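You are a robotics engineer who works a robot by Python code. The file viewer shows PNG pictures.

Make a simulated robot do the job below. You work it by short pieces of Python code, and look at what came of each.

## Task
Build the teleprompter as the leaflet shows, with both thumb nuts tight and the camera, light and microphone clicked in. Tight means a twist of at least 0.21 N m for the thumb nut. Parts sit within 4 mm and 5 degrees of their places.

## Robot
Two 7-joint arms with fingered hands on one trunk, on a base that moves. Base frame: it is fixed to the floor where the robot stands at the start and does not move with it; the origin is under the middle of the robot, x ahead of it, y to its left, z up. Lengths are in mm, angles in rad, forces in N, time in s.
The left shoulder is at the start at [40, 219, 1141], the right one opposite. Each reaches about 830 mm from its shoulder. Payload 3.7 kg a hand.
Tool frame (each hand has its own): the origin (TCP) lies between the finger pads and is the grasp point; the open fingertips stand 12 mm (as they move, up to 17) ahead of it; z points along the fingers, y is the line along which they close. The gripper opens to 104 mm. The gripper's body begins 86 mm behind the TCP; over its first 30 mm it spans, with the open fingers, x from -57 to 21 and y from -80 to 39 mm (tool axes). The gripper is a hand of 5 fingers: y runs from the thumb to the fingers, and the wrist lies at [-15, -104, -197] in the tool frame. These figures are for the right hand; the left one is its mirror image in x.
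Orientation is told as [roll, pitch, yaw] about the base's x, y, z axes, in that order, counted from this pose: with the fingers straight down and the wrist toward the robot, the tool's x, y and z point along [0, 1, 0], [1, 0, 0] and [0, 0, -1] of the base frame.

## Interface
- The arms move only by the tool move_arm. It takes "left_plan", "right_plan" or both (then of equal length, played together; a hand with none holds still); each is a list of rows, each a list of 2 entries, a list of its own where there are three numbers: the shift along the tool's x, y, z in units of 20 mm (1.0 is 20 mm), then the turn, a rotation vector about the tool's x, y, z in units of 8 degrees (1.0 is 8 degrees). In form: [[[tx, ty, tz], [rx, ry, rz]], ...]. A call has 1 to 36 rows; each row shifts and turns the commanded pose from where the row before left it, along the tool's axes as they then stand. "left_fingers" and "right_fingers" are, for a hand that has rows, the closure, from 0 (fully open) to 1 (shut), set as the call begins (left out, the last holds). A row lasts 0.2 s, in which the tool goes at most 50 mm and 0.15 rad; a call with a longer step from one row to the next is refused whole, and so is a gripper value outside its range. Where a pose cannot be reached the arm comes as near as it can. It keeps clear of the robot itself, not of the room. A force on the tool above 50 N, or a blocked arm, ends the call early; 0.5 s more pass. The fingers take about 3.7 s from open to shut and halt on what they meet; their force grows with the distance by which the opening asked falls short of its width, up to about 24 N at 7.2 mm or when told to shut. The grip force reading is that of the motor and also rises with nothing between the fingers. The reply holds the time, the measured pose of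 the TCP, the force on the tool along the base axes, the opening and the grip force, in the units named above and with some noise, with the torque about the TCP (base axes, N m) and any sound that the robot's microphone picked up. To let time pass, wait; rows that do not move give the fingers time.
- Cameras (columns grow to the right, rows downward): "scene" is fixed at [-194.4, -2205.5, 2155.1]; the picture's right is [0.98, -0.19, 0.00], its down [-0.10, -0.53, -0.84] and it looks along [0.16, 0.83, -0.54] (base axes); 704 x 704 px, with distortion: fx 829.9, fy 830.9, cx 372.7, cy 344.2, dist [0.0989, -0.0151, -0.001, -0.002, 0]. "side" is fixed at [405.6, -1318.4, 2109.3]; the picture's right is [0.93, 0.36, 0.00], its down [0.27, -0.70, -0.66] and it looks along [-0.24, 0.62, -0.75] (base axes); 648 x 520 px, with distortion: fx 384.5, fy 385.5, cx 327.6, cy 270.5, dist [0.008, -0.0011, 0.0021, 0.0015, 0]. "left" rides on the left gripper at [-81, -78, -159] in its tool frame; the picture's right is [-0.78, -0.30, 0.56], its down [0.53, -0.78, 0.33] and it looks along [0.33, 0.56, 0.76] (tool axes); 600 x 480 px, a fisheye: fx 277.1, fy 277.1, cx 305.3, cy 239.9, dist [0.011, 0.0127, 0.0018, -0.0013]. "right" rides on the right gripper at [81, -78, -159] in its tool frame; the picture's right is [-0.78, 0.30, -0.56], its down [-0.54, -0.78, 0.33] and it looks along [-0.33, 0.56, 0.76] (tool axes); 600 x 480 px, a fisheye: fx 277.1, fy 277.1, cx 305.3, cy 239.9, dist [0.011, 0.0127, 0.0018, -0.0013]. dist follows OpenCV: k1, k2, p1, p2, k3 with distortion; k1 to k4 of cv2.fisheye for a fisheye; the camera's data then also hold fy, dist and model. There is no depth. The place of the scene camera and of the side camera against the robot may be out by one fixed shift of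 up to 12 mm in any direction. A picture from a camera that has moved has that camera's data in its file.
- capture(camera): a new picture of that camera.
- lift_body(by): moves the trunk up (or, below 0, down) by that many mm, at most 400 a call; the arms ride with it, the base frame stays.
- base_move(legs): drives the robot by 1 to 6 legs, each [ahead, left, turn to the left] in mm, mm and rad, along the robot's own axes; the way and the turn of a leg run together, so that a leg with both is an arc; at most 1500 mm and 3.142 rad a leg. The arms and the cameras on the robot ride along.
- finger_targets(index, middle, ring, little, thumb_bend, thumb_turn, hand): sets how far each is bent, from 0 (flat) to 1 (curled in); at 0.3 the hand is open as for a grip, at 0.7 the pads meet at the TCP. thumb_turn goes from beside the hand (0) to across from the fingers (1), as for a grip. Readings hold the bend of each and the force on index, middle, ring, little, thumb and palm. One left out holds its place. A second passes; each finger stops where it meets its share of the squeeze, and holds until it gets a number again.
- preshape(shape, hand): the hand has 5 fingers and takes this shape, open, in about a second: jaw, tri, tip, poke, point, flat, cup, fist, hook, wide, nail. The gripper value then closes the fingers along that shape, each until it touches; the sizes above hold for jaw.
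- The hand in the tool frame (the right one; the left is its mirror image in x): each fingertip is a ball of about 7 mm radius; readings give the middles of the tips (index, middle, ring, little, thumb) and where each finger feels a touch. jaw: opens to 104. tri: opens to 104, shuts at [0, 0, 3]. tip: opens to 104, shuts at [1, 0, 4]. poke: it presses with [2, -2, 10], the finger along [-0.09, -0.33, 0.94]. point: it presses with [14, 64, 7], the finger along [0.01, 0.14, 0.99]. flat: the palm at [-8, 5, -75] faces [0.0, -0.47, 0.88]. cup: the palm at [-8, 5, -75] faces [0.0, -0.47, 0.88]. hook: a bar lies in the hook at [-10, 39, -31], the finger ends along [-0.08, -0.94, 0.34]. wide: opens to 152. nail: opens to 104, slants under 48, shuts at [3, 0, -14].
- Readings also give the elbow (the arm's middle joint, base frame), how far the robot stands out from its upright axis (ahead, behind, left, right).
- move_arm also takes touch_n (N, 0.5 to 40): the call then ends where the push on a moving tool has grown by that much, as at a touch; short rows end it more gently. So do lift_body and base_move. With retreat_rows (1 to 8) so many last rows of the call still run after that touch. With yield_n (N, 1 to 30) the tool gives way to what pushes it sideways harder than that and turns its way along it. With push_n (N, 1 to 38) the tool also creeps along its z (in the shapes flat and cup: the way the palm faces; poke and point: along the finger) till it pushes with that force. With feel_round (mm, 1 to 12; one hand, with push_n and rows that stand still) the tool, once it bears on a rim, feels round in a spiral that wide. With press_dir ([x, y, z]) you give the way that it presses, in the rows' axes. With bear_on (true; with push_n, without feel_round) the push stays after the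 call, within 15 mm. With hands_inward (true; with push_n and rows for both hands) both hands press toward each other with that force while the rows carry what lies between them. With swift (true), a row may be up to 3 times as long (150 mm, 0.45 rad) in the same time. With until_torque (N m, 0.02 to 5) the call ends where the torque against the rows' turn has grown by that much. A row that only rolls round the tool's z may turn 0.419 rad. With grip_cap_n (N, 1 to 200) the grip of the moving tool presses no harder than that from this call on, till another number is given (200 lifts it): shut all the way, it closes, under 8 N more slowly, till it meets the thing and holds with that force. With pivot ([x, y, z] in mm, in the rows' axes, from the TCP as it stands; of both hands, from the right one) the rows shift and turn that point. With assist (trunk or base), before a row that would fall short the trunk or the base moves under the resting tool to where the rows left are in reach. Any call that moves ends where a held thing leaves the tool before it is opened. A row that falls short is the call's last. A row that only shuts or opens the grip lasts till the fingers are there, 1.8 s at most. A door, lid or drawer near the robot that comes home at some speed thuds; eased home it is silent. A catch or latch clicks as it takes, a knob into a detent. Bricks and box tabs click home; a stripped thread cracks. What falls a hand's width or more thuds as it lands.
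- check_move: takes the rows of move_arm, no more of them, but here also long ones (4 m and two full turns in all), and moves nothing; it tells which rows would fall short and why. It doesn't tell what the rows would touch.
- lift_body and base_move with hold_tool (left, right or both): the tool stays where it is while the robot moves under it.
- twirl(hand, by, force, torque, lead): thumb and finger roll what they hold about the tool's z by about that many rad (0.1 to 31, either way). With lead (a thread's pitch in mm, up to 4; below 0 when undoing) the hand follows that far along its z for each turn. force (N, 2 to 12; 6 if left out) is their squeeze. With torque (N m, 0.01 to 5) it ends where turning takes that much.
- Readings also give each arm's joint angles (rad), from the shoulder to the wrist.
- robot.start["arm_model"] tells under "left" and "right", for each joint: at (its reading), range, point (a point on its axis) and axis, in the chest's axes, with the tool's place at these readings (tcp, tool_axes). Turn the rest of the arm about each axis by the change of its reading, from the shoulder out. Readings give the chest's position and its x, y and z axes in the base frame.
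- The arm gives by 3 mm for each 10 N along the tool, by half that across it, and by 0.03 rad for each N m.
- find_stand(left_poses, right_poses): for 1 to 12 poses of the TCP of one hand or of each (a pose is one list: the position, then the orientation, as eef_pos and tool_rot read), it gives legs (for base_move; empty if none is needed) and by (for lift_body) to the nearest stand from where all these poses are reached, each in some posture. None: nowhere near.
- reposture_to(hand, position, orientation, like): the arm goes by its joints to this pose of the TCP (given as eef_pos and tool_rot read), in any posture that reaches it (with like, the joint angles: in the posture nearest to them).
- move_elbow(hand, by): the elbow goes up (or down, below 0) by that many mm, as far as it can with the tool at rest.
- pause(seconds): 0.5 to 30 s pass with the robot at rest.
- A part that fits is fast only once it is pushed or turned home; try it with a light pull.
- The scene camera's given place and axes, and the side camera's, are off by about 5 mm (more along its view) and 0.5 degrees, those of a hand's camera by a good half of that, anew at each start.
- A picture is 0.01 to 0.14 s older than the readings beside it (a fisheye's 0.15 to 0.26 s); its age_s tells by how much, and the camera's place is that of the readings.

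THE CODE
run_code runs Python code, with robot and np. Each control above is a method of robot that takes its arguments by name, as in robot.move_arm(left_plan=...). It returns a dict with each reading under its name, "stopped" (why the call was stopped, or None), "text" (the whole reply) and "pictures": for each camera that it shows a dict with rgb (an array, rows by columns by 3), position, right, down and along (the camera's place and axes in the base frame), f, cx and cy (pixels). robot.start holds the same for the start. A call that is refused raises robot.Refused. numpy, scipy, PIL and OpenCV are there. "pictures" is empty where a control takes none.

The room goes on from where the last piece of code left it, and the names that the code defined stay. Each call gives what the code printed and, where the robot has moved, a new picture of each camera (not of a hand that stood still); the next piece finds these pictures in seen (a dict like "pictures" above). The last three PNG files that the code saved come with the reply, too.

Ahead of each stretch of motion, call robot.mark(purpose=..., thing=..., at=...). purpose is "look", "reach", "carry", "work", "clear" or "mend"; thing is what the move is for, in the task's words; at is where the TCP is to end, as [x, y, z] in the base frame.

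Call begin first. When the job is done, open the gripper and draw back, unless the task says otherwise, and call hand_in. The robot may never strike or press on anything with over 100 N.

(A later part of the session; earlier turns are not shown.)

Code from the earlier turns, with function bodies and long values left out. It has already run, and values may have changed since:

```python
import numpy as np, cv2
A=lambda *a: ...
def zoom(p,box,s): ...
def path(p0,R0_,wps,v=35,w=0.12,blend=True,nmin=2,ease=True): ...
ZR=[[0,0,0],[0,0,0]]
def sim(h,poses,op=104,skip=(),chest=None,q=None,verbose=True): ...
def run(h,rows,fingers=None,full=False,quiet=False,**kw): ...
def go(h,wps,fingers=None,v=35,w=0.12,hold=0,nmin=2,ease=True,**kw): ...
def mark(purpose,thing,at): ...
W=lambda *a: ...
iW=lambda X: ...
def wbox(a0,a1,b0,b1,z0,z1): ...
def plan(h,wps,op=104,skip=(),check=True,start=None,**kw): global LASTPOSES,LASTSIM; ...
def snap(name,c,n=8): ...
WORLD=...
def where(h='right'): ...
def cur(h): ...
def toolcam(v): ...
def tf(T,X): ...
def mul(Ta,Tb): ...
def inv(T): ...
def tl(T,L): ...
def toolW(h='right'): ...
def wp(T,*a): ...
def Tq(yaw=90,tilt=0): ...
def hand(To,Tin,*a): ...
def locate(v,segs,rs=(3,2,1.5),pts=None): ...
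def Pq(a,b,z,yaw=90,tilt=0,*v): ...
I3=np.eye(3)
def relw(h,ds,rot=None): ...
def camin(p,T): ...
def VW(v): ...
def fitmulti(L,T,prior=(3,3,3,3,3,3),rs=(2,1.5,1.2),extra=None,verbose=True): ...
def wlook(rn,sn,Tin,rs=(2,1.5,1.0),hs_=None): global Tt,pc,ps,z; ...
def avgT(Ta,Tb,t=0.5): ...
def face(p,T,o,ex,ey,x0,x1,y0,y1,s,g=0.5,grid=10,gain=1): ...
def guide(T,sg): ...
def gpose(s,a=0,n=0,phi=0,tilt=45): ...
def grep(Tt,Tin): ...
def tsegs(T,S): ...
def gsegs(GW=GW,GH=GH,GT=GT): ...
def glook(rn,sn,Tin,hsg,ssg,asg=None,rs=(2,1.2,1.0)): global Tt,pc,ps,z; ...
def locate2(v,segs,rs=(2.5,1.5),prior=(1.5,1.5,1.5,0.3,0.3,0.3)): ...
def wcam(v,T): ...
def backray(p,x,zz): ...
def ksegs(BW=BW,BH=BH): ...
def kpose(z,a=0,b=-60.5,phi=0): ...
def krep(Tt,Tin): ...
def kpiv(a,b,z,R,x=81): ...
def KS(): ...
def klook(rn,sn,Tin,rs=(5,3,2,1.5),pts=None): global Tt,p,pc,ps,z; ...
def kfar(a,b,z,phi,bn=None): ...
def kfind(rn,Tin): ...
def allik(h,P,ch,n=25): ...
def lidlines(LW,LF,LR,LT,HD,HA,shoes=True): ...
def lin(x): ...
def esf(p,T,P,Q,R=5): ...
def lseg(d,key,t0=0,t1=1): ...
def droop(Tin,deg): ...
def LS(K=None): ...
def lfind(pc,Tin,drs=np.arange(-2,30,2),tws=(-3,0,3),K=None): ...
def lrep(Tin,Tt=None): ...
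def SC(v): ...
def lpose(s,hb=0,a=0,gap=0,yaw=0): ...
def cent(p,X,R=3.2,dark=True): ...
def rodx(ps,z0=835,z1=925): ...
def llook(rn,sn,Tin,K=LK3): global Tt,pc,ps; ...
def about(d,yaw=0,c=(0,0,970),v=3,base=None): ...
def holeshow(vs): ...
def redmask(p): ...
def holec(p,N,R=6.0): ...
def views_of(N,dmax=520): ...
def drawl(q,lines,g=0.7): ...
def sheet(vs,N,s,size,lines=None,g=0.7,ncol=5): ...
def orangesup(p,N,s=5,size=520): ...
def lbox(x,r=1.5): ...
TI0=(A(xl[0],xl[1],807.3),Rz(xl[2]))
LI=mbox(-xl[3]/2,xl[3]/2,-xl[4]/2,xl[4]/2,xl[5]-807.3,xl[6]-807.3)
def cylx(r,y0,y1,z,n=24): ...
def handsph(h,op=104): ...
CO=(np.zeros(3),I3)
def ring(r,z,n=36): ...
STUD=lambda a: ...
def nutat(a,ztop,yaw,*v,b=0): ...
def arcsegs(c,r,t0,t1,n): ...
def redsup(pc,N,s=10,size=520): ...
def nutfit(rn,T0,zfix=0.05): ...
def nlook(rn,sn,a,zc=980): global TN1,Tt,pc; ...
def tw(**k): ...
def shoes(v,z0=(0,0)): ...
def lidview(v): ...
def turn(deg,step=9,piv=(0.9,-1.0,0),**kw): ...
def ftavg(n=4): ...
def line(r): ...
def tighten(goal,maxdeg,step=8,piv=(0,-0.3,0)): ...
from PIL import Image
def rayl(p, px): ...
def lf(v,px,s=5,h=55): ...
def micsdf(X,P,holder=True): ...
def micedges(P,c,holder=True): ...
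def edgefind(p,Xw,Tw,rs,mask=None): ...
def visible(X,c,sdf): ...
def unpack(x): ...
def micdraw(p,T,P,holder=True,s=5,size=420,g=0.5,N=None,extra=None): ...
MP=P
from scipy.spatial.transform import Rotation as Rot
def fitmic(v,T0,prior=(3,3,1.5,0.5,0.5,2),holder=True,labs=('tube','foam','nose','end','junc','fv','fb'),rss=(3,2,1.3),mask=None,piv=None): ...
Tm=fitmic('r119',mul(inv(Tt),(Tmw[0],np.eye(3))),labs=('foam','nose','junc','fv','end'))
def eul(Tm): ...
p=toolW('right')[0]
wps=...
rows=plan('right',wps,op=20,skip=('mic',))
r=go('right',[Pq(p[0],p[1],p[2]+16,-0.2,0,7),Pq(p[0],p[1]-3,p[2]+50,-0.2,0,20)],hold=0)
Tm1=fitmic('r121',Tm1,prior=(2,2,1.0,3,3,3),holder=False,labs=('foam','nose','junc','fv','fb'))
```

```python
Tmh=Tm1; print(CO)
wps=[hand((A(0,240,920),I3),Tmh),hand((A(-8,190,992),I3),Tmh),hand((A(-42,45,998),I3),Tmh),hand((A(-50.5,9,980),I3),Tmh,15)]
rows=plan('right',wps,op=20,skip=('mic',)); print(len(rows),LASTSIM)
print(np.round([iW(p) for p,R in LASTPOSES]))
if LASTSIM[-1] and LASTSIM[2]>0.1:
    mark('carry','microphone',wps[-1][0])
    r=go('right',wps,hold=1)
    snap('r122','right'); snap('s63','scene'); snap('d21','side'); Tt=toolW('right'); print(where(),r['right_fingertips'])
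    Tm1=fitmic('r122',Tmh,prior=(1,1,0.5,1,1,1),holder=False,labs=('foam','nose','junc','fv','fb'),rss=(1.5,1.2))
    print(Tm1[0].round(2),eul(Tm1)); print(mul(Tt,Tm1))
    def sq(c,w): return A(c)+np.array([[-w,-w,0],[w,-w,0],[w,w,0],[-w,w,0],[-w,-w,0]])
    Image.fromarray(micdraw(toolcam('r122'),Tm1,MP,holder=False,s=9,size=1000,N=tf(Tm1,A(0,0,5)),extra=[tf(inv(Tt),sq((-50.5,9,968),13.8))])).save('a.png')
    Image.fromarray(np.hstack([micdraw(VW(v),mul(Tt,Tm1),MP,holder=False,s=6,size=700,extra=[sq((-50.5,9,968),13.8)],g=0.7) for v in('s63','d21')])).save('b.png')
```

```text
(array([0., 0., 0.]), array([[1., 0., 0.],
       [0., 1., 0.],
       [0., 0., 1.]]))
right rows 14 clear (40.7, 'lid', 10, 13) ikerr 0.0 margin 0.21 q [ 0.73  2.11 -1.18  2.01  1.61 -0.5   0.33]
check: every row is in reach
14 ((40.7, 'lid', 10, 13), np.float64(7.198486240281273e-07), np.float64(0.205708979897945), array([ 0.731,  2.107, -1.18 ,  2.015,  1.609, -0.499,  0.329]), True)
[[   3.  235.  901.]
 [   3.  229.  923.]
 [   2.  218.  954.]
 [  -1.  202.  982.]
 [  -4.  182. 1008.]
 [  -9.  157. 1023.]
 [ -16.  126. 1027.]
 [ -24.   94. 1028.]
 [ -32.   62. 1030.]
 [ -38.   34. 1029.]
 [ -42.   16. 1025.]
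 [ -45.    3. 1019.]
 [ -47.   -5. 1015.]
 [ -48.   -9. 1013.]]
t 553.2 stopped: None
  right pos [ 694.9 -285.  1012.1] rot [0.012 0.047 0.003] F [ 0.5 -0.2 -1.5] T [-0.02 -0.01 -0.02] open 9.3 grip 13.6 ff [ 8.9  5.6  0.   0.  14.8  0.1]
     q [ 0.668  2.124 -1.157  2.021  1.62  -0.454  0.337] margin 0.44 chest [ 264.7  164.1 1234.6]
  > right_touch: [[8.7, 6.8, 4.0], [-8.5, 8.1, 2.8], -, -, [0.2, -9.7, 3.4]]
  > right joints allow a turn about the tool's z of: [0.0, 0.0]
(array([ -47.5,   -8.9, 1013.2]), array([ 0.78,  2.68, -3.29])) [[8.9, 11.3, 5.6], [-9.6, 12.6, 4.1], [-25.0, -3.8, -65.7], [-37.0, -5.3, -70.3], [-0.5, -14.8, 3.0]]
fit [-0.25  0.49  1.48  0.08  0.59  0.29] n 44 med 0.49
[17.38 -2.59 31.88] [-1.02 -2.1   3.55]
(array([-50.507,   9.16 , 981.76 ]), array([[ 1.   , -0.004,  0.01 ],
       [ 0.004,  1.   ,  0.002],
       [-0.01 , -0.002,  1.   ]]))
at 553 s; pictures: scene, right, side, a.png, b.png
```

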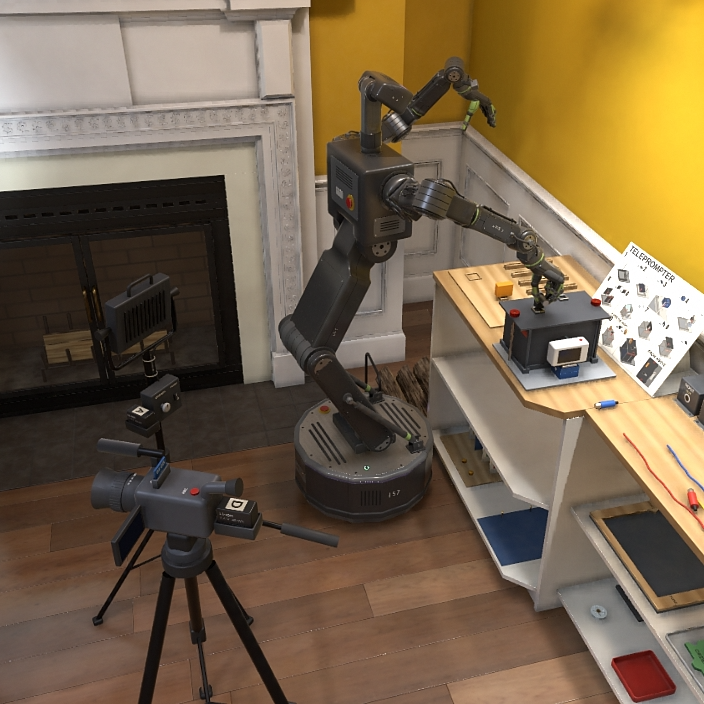

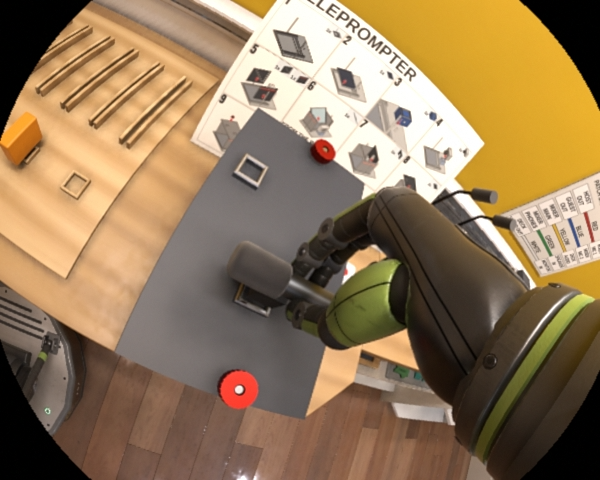

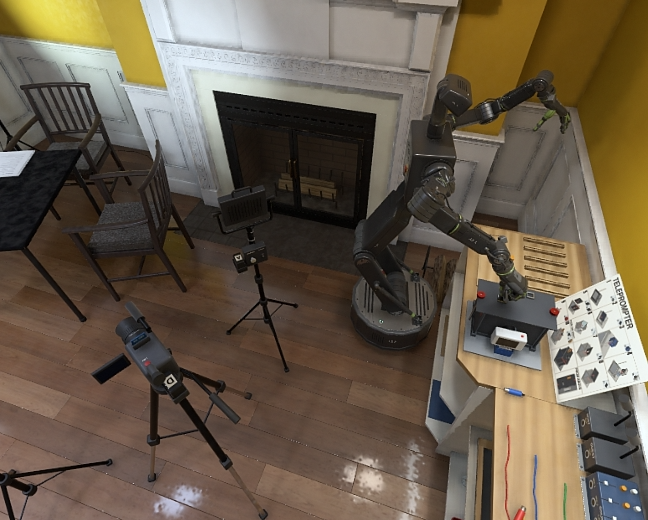

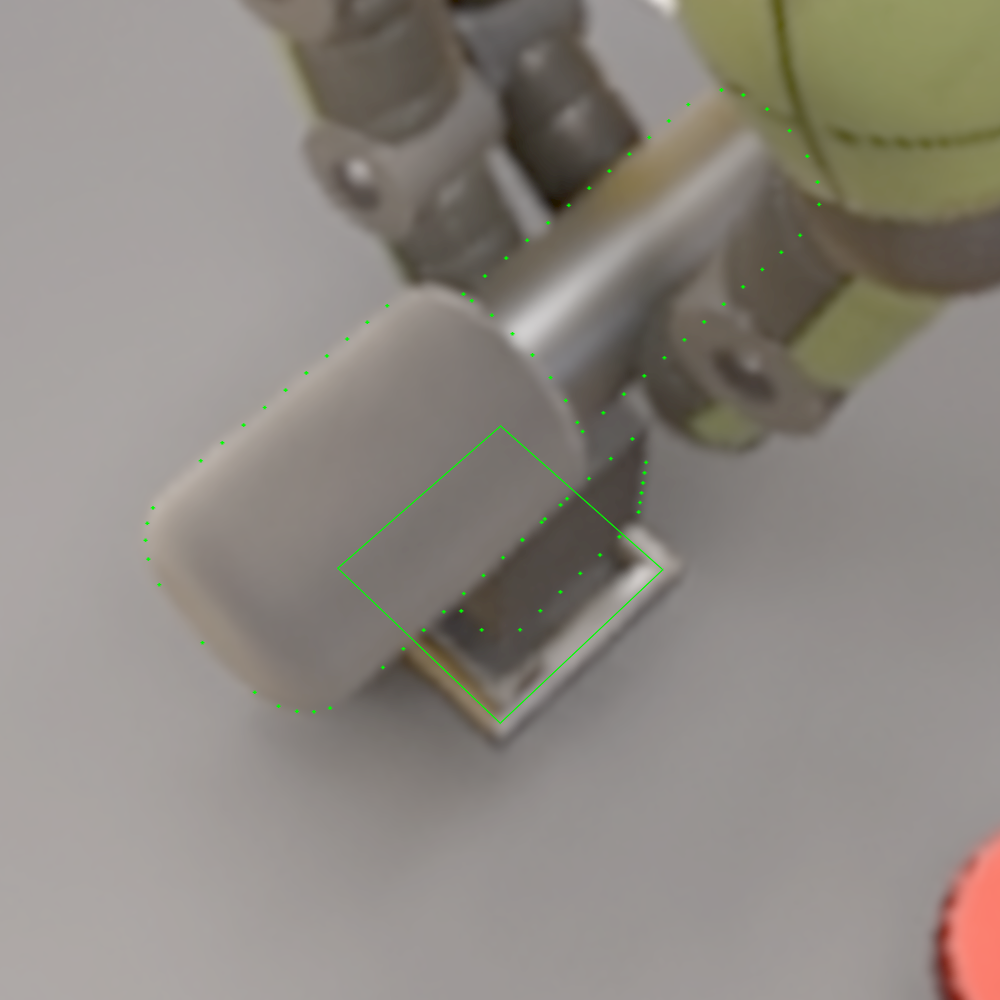

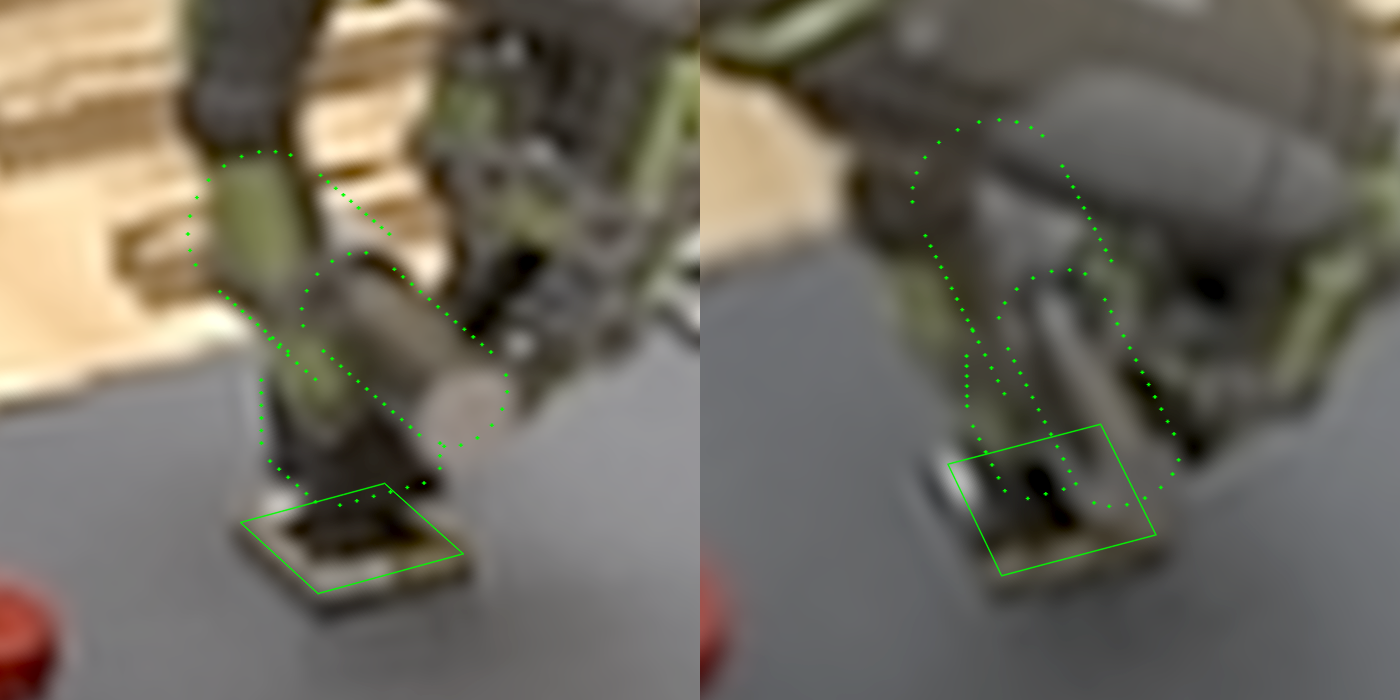

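```python
lidS=[((-138,-65,960.2),(-138,-22,960.2)),((-138,22,960.2),(-138,84,960.2)),((-134,88.5,960.2),(134,88.5,960.2)),((138,30,960.2),(138,84,960.2)),((138,-68,960.2),(138,-28,960.2)),((-134,-72.1,960.2),(-80,-72.1,960.2))]
Tr=locate('r122',lidS); print(Tr[0].round(2),Tt[0].round(2),np.degrees(Rot.from_matrix(Tr[1]@Tt[1].T).as_rotvec()).round(2))
pw=wcam('r122',Tr); print(pw['position'])
F=mul(Tr,Tmh); print('foot',F[0].round(2),np.degrees(Rot.from_matrix(F[1]).as_rotvec()).round(2))
E=(np.zeros(3),I3)
a=face(pw,E,(-50.5,9,966),(1,0,0),(0,1,0),-25,25,-25,25,14,grid=5,g=0.6)
b=face(pw,E,(49.5,58.7,966),(1,0,0),(0,1,0),-25,25,-25,25,14,grid=5,g=0.6)
c=face(VW('r109'),E,(-50.5,9,966),(1,0,0),(0,1,0),-25,25,-25,25,14,grid=5,g=0.9)
d=face(VW('r106'),E,(-50.5,9,966),(1,0,0),(0,1,0),-25,25,-25,25,14,grid=5,g=0.7)
print(VW('r109')['position'],VW('r106')['position'])
Image.fromarray(np.vstack([np.hstack([a,b]),np.hstack([c,d])])).save('a.png')
Image.fromarray(drawl(zoom(pw,(100,90,400,430),3),[A(*s[:2]) if False else np.array(s[:2]) for s in lidS]+[ring(14,975.5)+A(-127.4,0,0),ring(14,975.5)+A(127.4,0,0)])).save('b.png')
```

```text
edgefit dx [ 1.75 -0.41 -4.33  0.32 -0.15  0.22] sd [0.21 0.18 0.23 0.12 0.18 0.05] n 75 rms 0.21 per seg [0.0, 0.0, 0.0, 0.1, -0.0, -0.1]
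[ -47.33  -10.54 1008.87] [ -47.47   -8.85 1013.24] [ 0.14 -0.33  0.21]
[-115.634   73.058 1168.904]
foot [-49.59   7.01 975.91] [-0.08 -0.36  0.17]
[  15.179  -10.687 1174.687] [-118.412 -113.695 1130.989]
at 553 s; pictures: a.png, b.png
```

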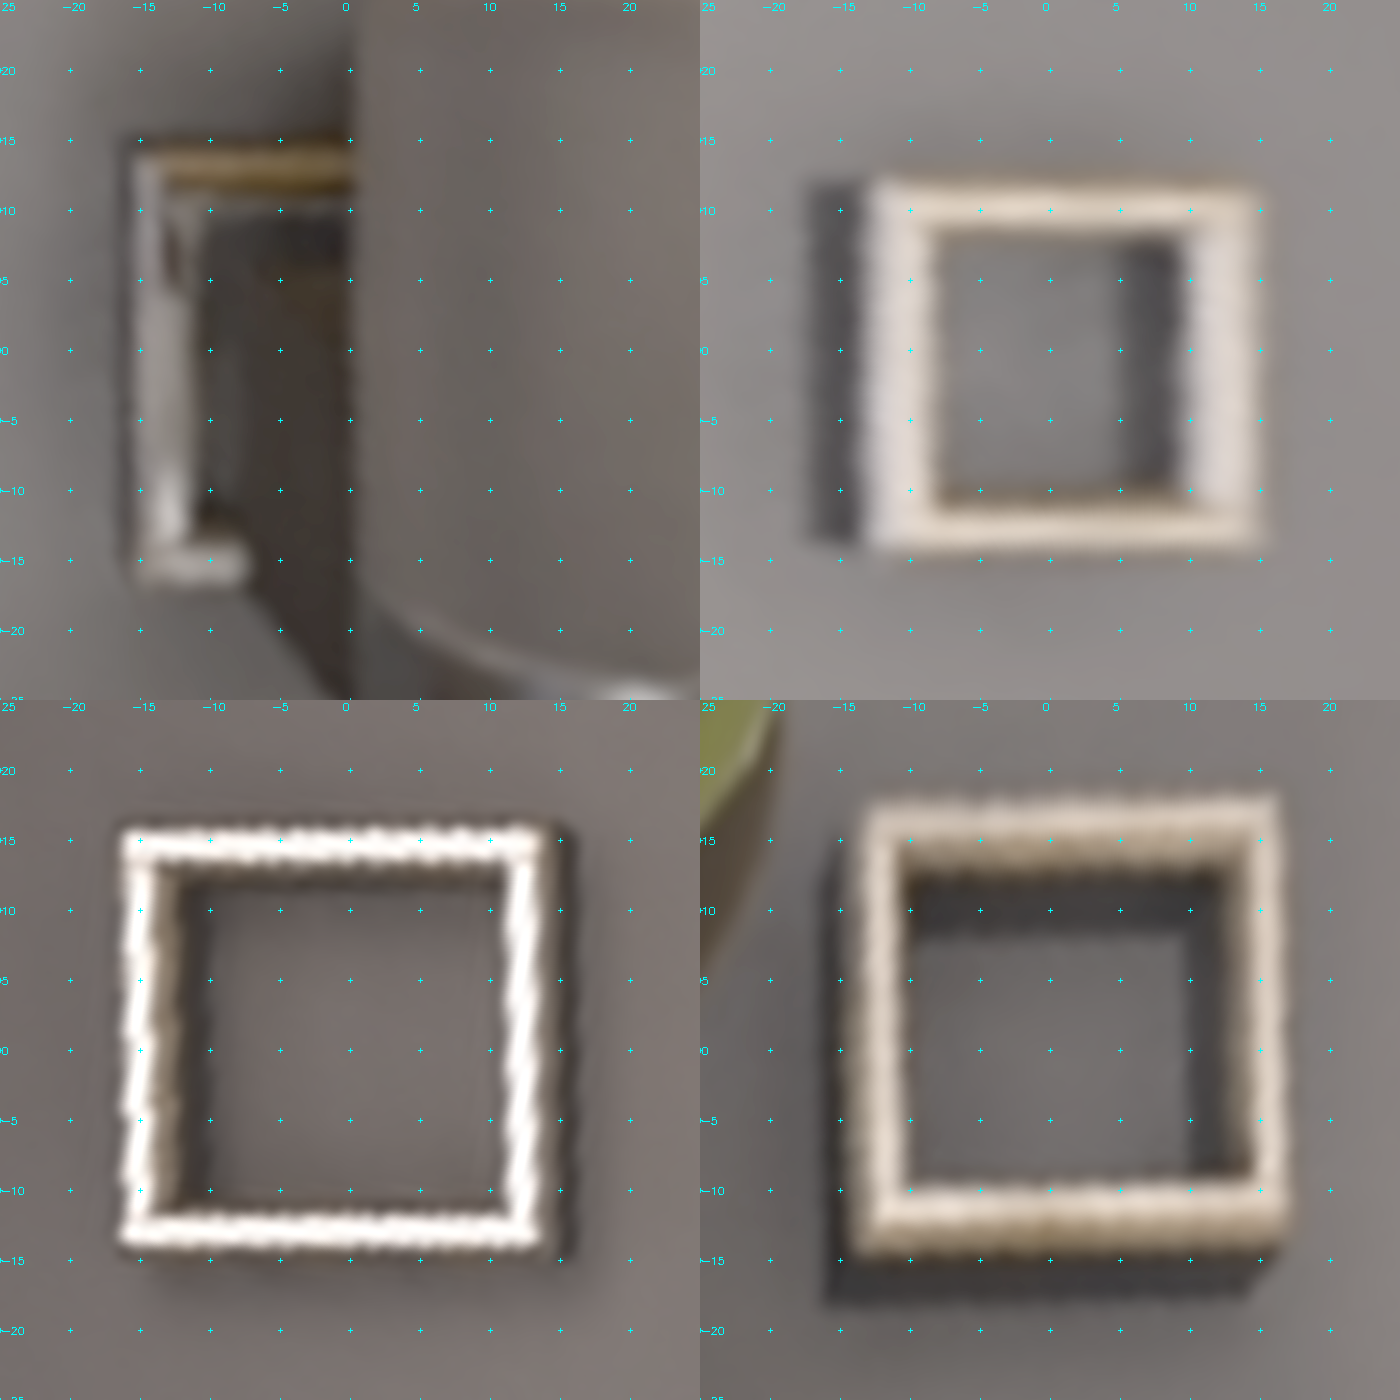

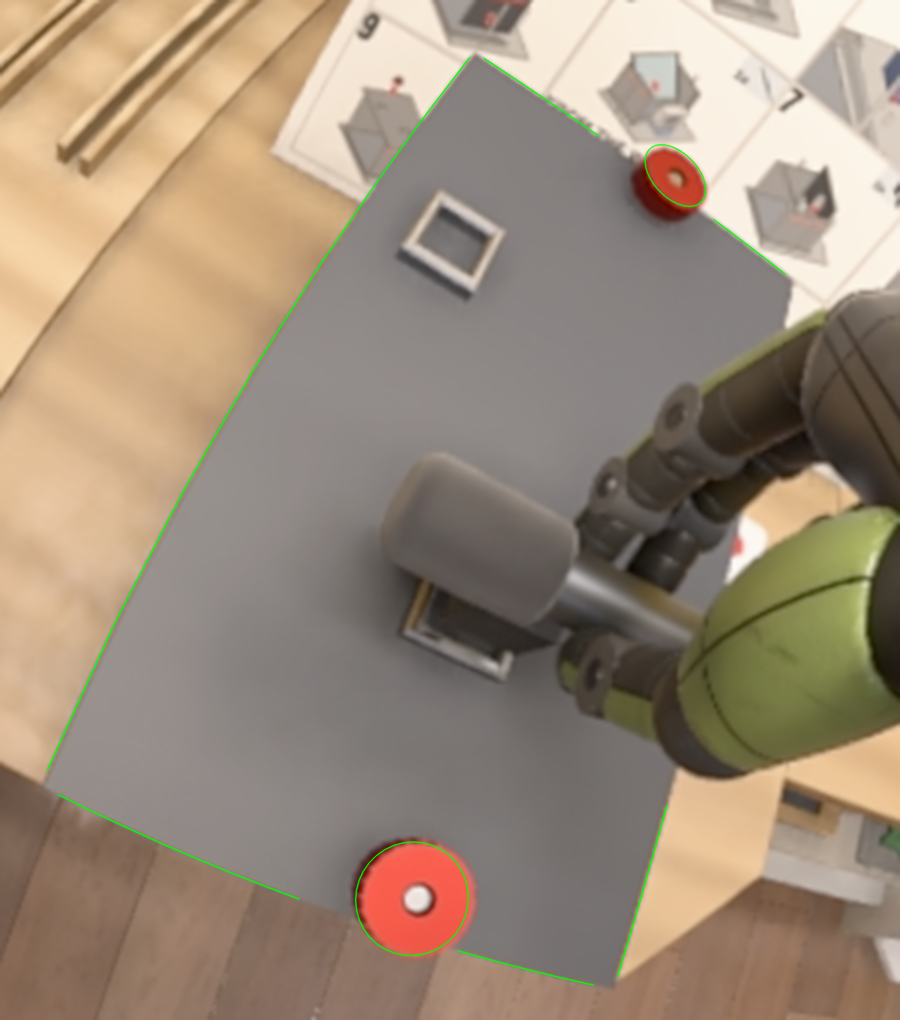

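```python
mark('work','microphone',cur('right')[0]+A(0,0,-20))
r=go('right',relw('right',[(0.3,0.3,-6,4),(0.3,0.3,-23,2)]),touch_n=4.5,ease=False)
print(r['text'][-600:] if 'click' in r['text'] else 'no click')
snap('r123','right'); snap('s64','scene'); Tt=toolW('right'); print(where(),r['right_fingertips'],mul(Tt,Tmh)[0])
Image.fromarray(np.hstack([micdraw(toolcam('r123'),Tmh,MP,holder=False,s=8,size=800,N=tf(Tmh,A(0,0,10))),micdraw(VW('s64'),mul(Tt,Tmh),MP,holder=False,s=6,size=800,extra=[sq((-50.5,9,966),13.8)],g=0.7)])).save('a.png')
```

```text
t 555.8 stopped: stopped in row 10 (right hand): the force on the tool changed by as much as was asked; the commanded pose now lies on the row's line, as far along as the tool got
  right pos [ 693.8 -285.1  997.5] rot [0.014 0.047 0.003] F [-2.1  3.2  0.9] T [ 0.01 -0.04  0.05] open 9.2 grip 13.6 ff [ 9.1  5.5  0.   0.  15.5  0.1]
     q [ 0.649  2.1   -1.183  2.014  1.559 -0.415  0.382] margin 0.47 chest [ 265.1  164.2 1234.1]
  > right_touch: [[8.2, 7.7, 4.9], [-8.9, 7.3, 2.6], -, -, [-0.4, -10.7, 3.4]]
  > right joints allow a turn about the tool's z of: [0.0, 0.0]
  > heard: snap
  > stopped in row 10 (right hand): the force on the tool changed by as much as was asked; the commanded pose now lies on the row's line, as far along as the tool got
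no click
(array([-47.1,  -8.2, 996.9]), array([ 0.89,  2.78, -3.29])) [[8.9, 11.3, 5.6], [-9.6, 12.2, 4.2], [-25.0, -3.8, -65.7], [-37.0, -5.3, -70.3], [-0.2, -16.3, 2.8]] [-49.552   9.307 963.916]
at 556 s; pictures: scene, right, side, a.png
```

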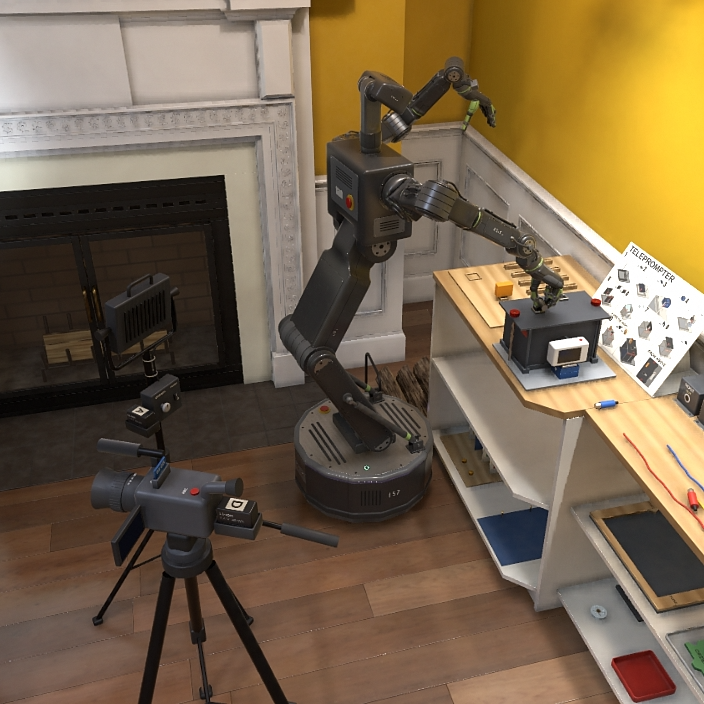

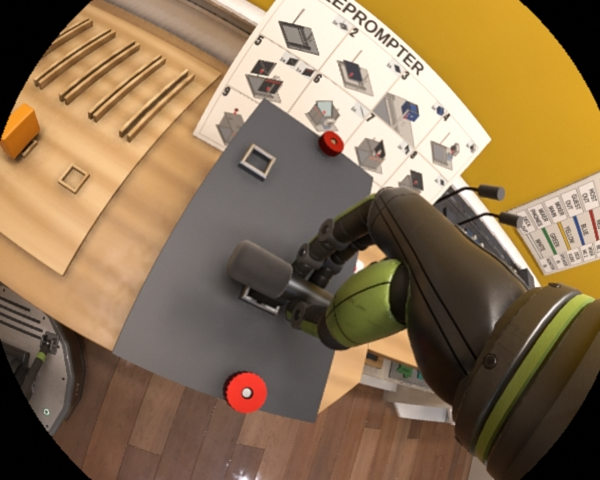

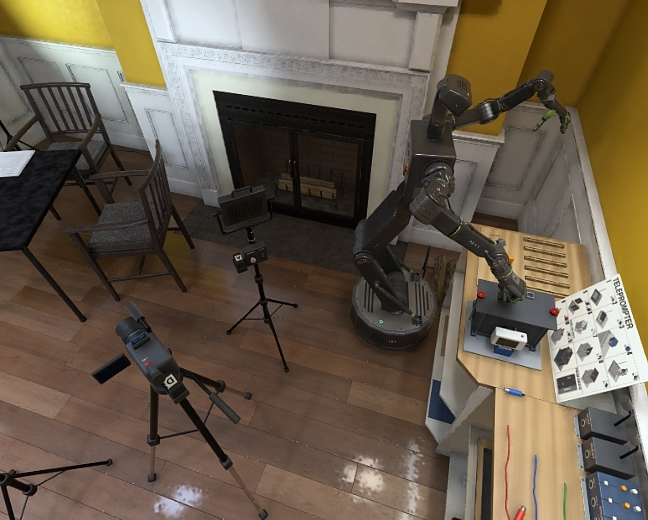

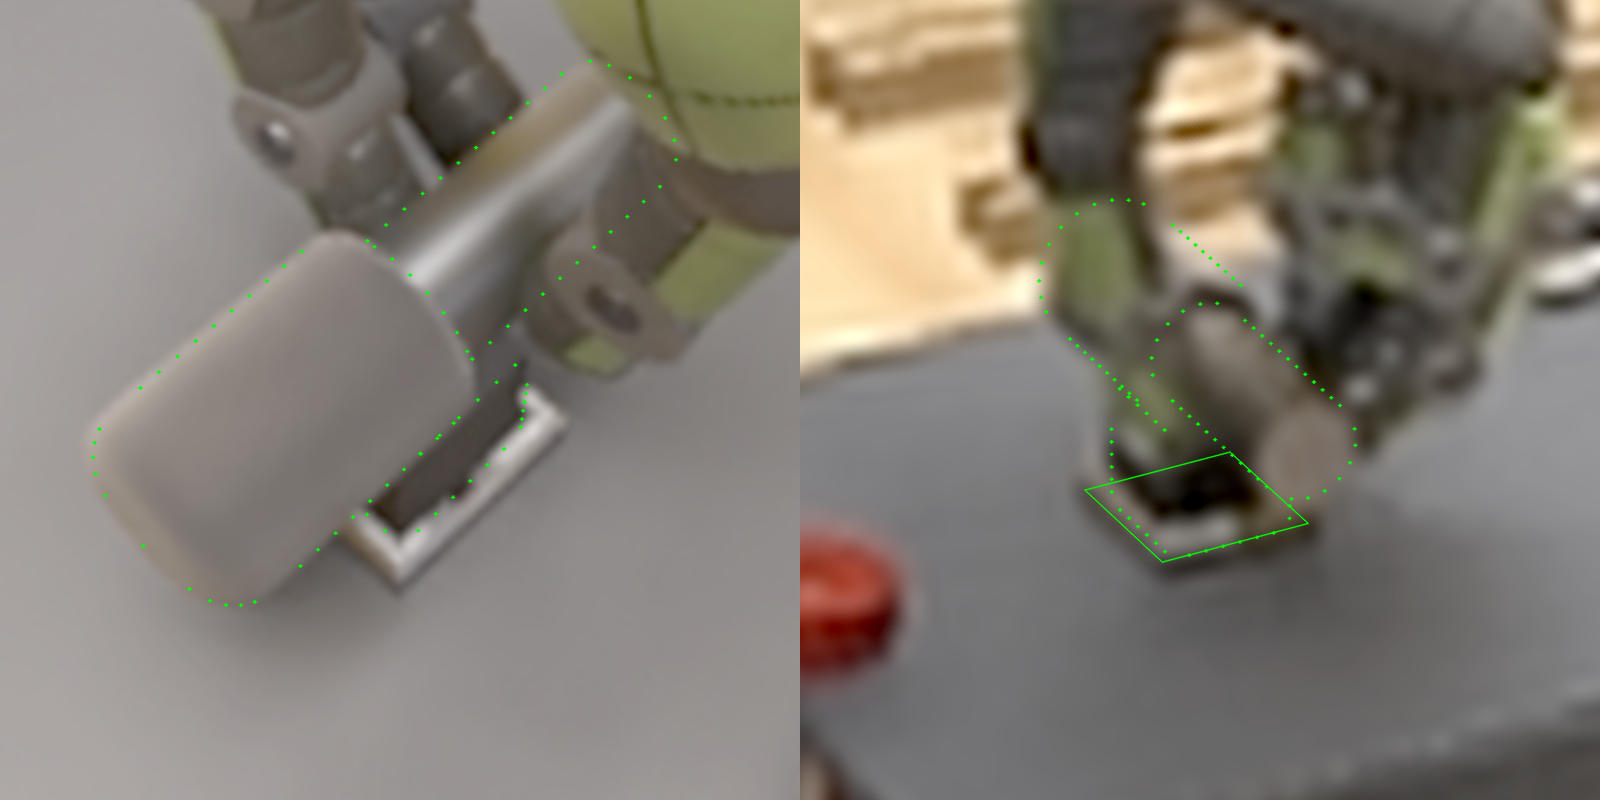

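```python
mark('work','microphone',cur('right')[0]+A(0,0,2))
r=go('right',relw('right',[(-0.3,0.5,2.0,0.7)]),ease=False,hold=3)
snap('r124','right'); Tt=toolW('right'); print(where(),r['right_fingertips'],mul(Tt,Tmh)[0])
Image.fromarray(np.hstack([micdraw(toolcam(v),Tmh,MP,holder=False,s=8,size=800,N=tf(Tmh,A(0,0,10))) for v in('r123','r124')])).save('a.png')
```

```text
t 557.0 stopped: None
  right pos [ 693.7 -285.2  997.9] rot [0.014 0.047 0.004] F [ 0.1  2.4 -3.8] T [ 0.03 -0.02  0.03] open 9.2 grip 14.1 ff [ 8.9  5.6  0.   0.  13.9  0.1]
     q [ 0.651  2.103 -1.183  2.019  1.559 -0.417  0.382] margin 0.46 chest [ 264.1  164.  1235.4]
  > left_mean force: [-0.1, 0.16, -0.16]
  > right_mean force: [-0.54, 2.56, -3.12]
  > right_touch: [[9.4, 7.5, 6.1], [-9.2, 8.4, 3.0], -, -, [-0.1, -11.0, 5.0]]
  > right joints allow a turn about the tool's z of: [0.0, 0.0]
(array([-47.2,  -7.8, 999. ]), array([ 0.87,  2.8 , -3.25])) [[8.9, 11.3, 5.6], [-9.6, 12.2, 4.2], [-25.0, -3.8, -65.7], [-37.0, -5.3, -70.3], [-0.2, -16.3, 2.8]] [-49.689   9.678 966.026]
at 557 s; pictures: scene, side, a.png
```

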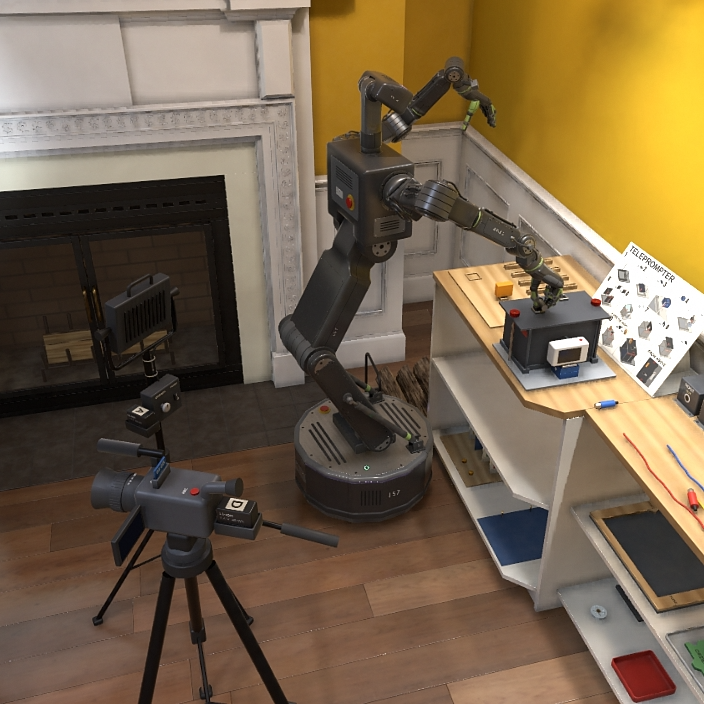

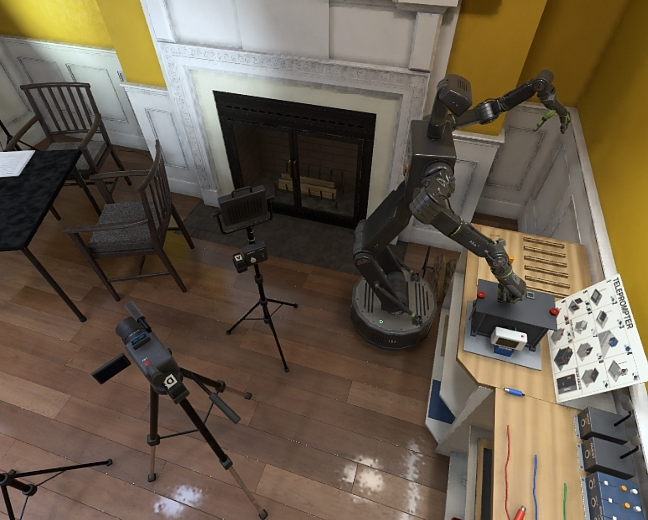

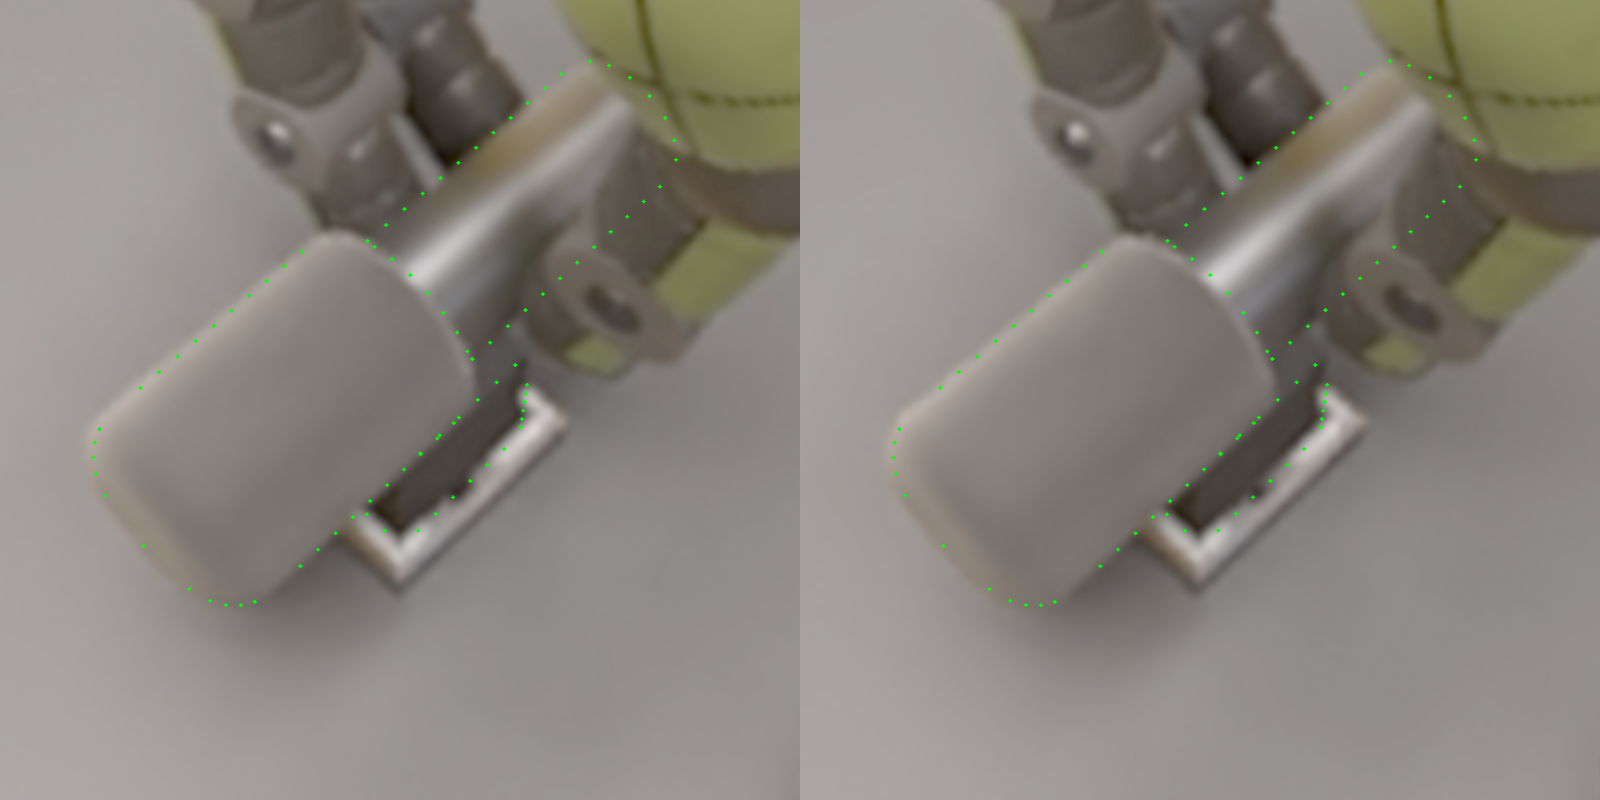

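```python
WORLD['mic']=wbox(-63.5,-37.5,-30,47,960,1004)
p=toolW('right')[0]; R_=toolW('right')[1]
wps=[wp((p+A(0,0,30),R_),14),Pq(-20,70,1045,15),Pq(10,250,1000,62),Pq(1.6,350,935,88),Pq(1.6,357.5,890,90.4,0,22)]
rows=plan('right',wps,op=42,skip=()); print(len(rows),LASTSIM)
print(np.round([iW(p) for p,R in LASTPOSES]))
st=LASTPOSES[-1]; qq=LASTSIM[3]
po=path(st[0],st[1],[Pq(1.6,357.5,853,90.4),Pq(1.6,357.5,900,90.4),Pq(25,220,1040,90),Pq(49.5,58.7,1045,90),Pq(49.5,58.7,1007,90)])
print(sim('right',po,42,('light',),q=qq))
```

```text
right rows 20 clear (5.6, 'mic', 42, 0) ikerr 0.0 margin 0.42 q [ 0.78  0.97 -1.01  1.78  1.6  -1.06 -0.82]
check: every row is in reach
20 ((5.6, 'mic', 42, 0), np.float64(1.115935750632711e-06), np.float64(0.4166920926507953), array([ 0.778,  0.972, -1.006,  1.78 ,  1.595, -1.059, -0.822]), True)
[[ -47.   -8. 1003.]
 [ -47.   -8. 1012.]
 [ -45.   -3. 1025.]
 [ -39.   15. 1033.]
 [ -30.   42. 1039.]
 [ -21.   70. 1042.]
 [ -16.   96. 1038.]
 [ -11.  122. 1032.]
 [  -7.  148. 1026.]
 [  -3.  173. 1019.]
 [   2.  199. 1013.]
 [   6.  225. 1006.]
 [   8.  251.  997.]
 [   8.  276.  983.]
 [   6.  302.  966.]
 [   3.  328.  949.]
 [   2.  346.  931.]
 [   2.  354.  911.]
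 [   2.  357.  896.]
 [   2.  357.  890.]]
right rows 16 clear (35.8, 'lid', 0, 15) ikerr 0.0 margin 0.34 q [ 0.94  1.31 -0.82  1.16  2.02 -1.63 -1.55]
((35.8, 'lid', 0, 15), np.float64(1.322614684713351e-07), np.float64(0.3355295158732041), array([ 0.944,  1.306, -0.823,  1.163,  2.021, -1.631, -1.545]))
at 557 s; pictures: scene, side
```

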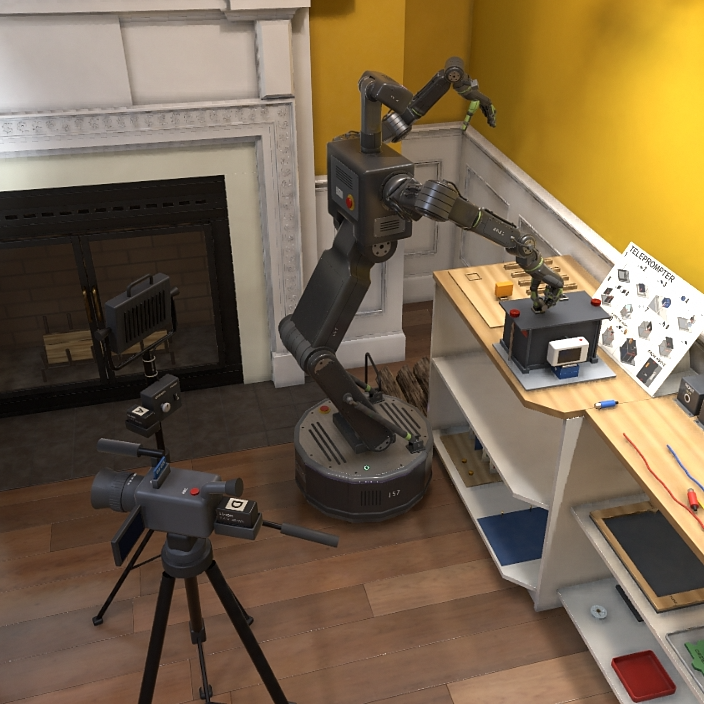

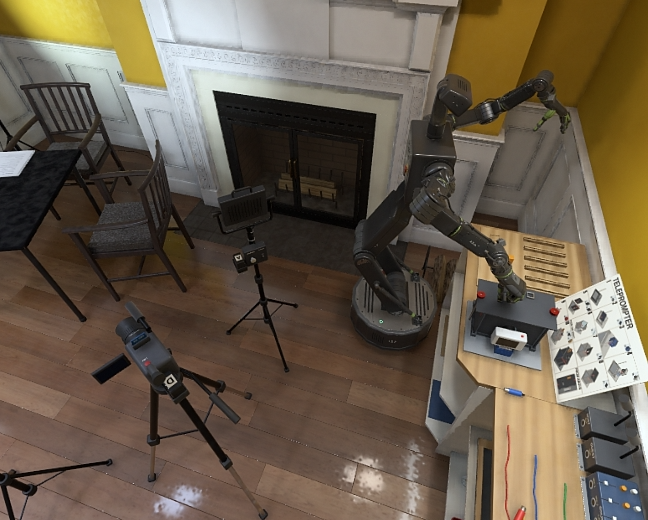

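```python
mark('clear','microphone',cur('right')[0]+A(0,0,36))
r=run('right',[ZR]*3,0.6,grip_cap_n=200)
if r['right_opening']>36 and max(r['right_finger forces'])<1:
    p,R_=toolW('right')
    wps=[wp((p+A(0,0,36),R_),14),Pq(-20,70,1052,15),Pq(10,250,1000,62),Pq(1.6,350,935,88),Pq(1.6,357.5,893,90.4,0,22)]
    mark('reach','light',wps[-1][0])
    r=go('right',wps,hold=1)
    snap('r125','right'); snap('s65','scene'); snap('d22','side'); Tt=toolW('right'); print(where(),r['right_fingertips'])
    TMF=(A(-50.3,8.5,960.2),I3)
    Image.fromarray(np.hstack([micdraw(VW(v),TMF,MP,holder=False,s=6,size=700,g=0.7) for v in('s65','d22')])).save('b.png')
    Image.fromarray(sheet(['r125'],A(1.6,357,840),8,900,lines=tl(TI0,LI),ncol=1)).save('a.png')
```

```text
t 558.6 stopped: None
  right pos [ 693.3 -286.   999. ] rot [0.012 0.047 0.003] F [-0.2 -0.2  0. ] T [-0.02  0.    0.02] open 41.5 grip 0.0 ff [0.1 0.1 0.1 0.1 0.1 0. ]
     q [ 0.651  2.105 -1.18   2.018  1.564 -0.421  0.38 ] margin 0.46 chest [ 263.8  163.8 1235.4]
  > left_mean force: [-0.02, -0.08, -0.04]
  > right_mean force: [-0.12, 0.91, -0.94]
  > right joints allow a turn about the tool's z of: [0.0, 0.0]
t 563.6 stopped: None
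  right pos [721.2  82.5 894.1] rot [-0.004 -0.006  1.638] F [-0.6  0.6  0. ] T [-0.01 -0.01  0.02] open 41.5 grip 0.1 ff [0.  0.1 0.  0.  0.1 0.1]
     q [ 0.738  0.979 -0.944  1.817  1.578 -1.08  -0.803] margin 0.7 chest [ 266.4  165.2 1233.7]
  > right joints allow a turn about the tool's z of: [2.094, -2.618]
(array([  0.6, 357.8, 893.9]), array([-0.19, -0.25, 90.39])) [[7.7, 28.1, 4.7], [-8.5, 27.9, 3.7], [-25.3, -7.4, -56.2], [-36.7, -7.5, -62.1], [0.3, -29.5, 3.7]]
at 564 s; pictures: scene, right, side, b.png, a.png
```

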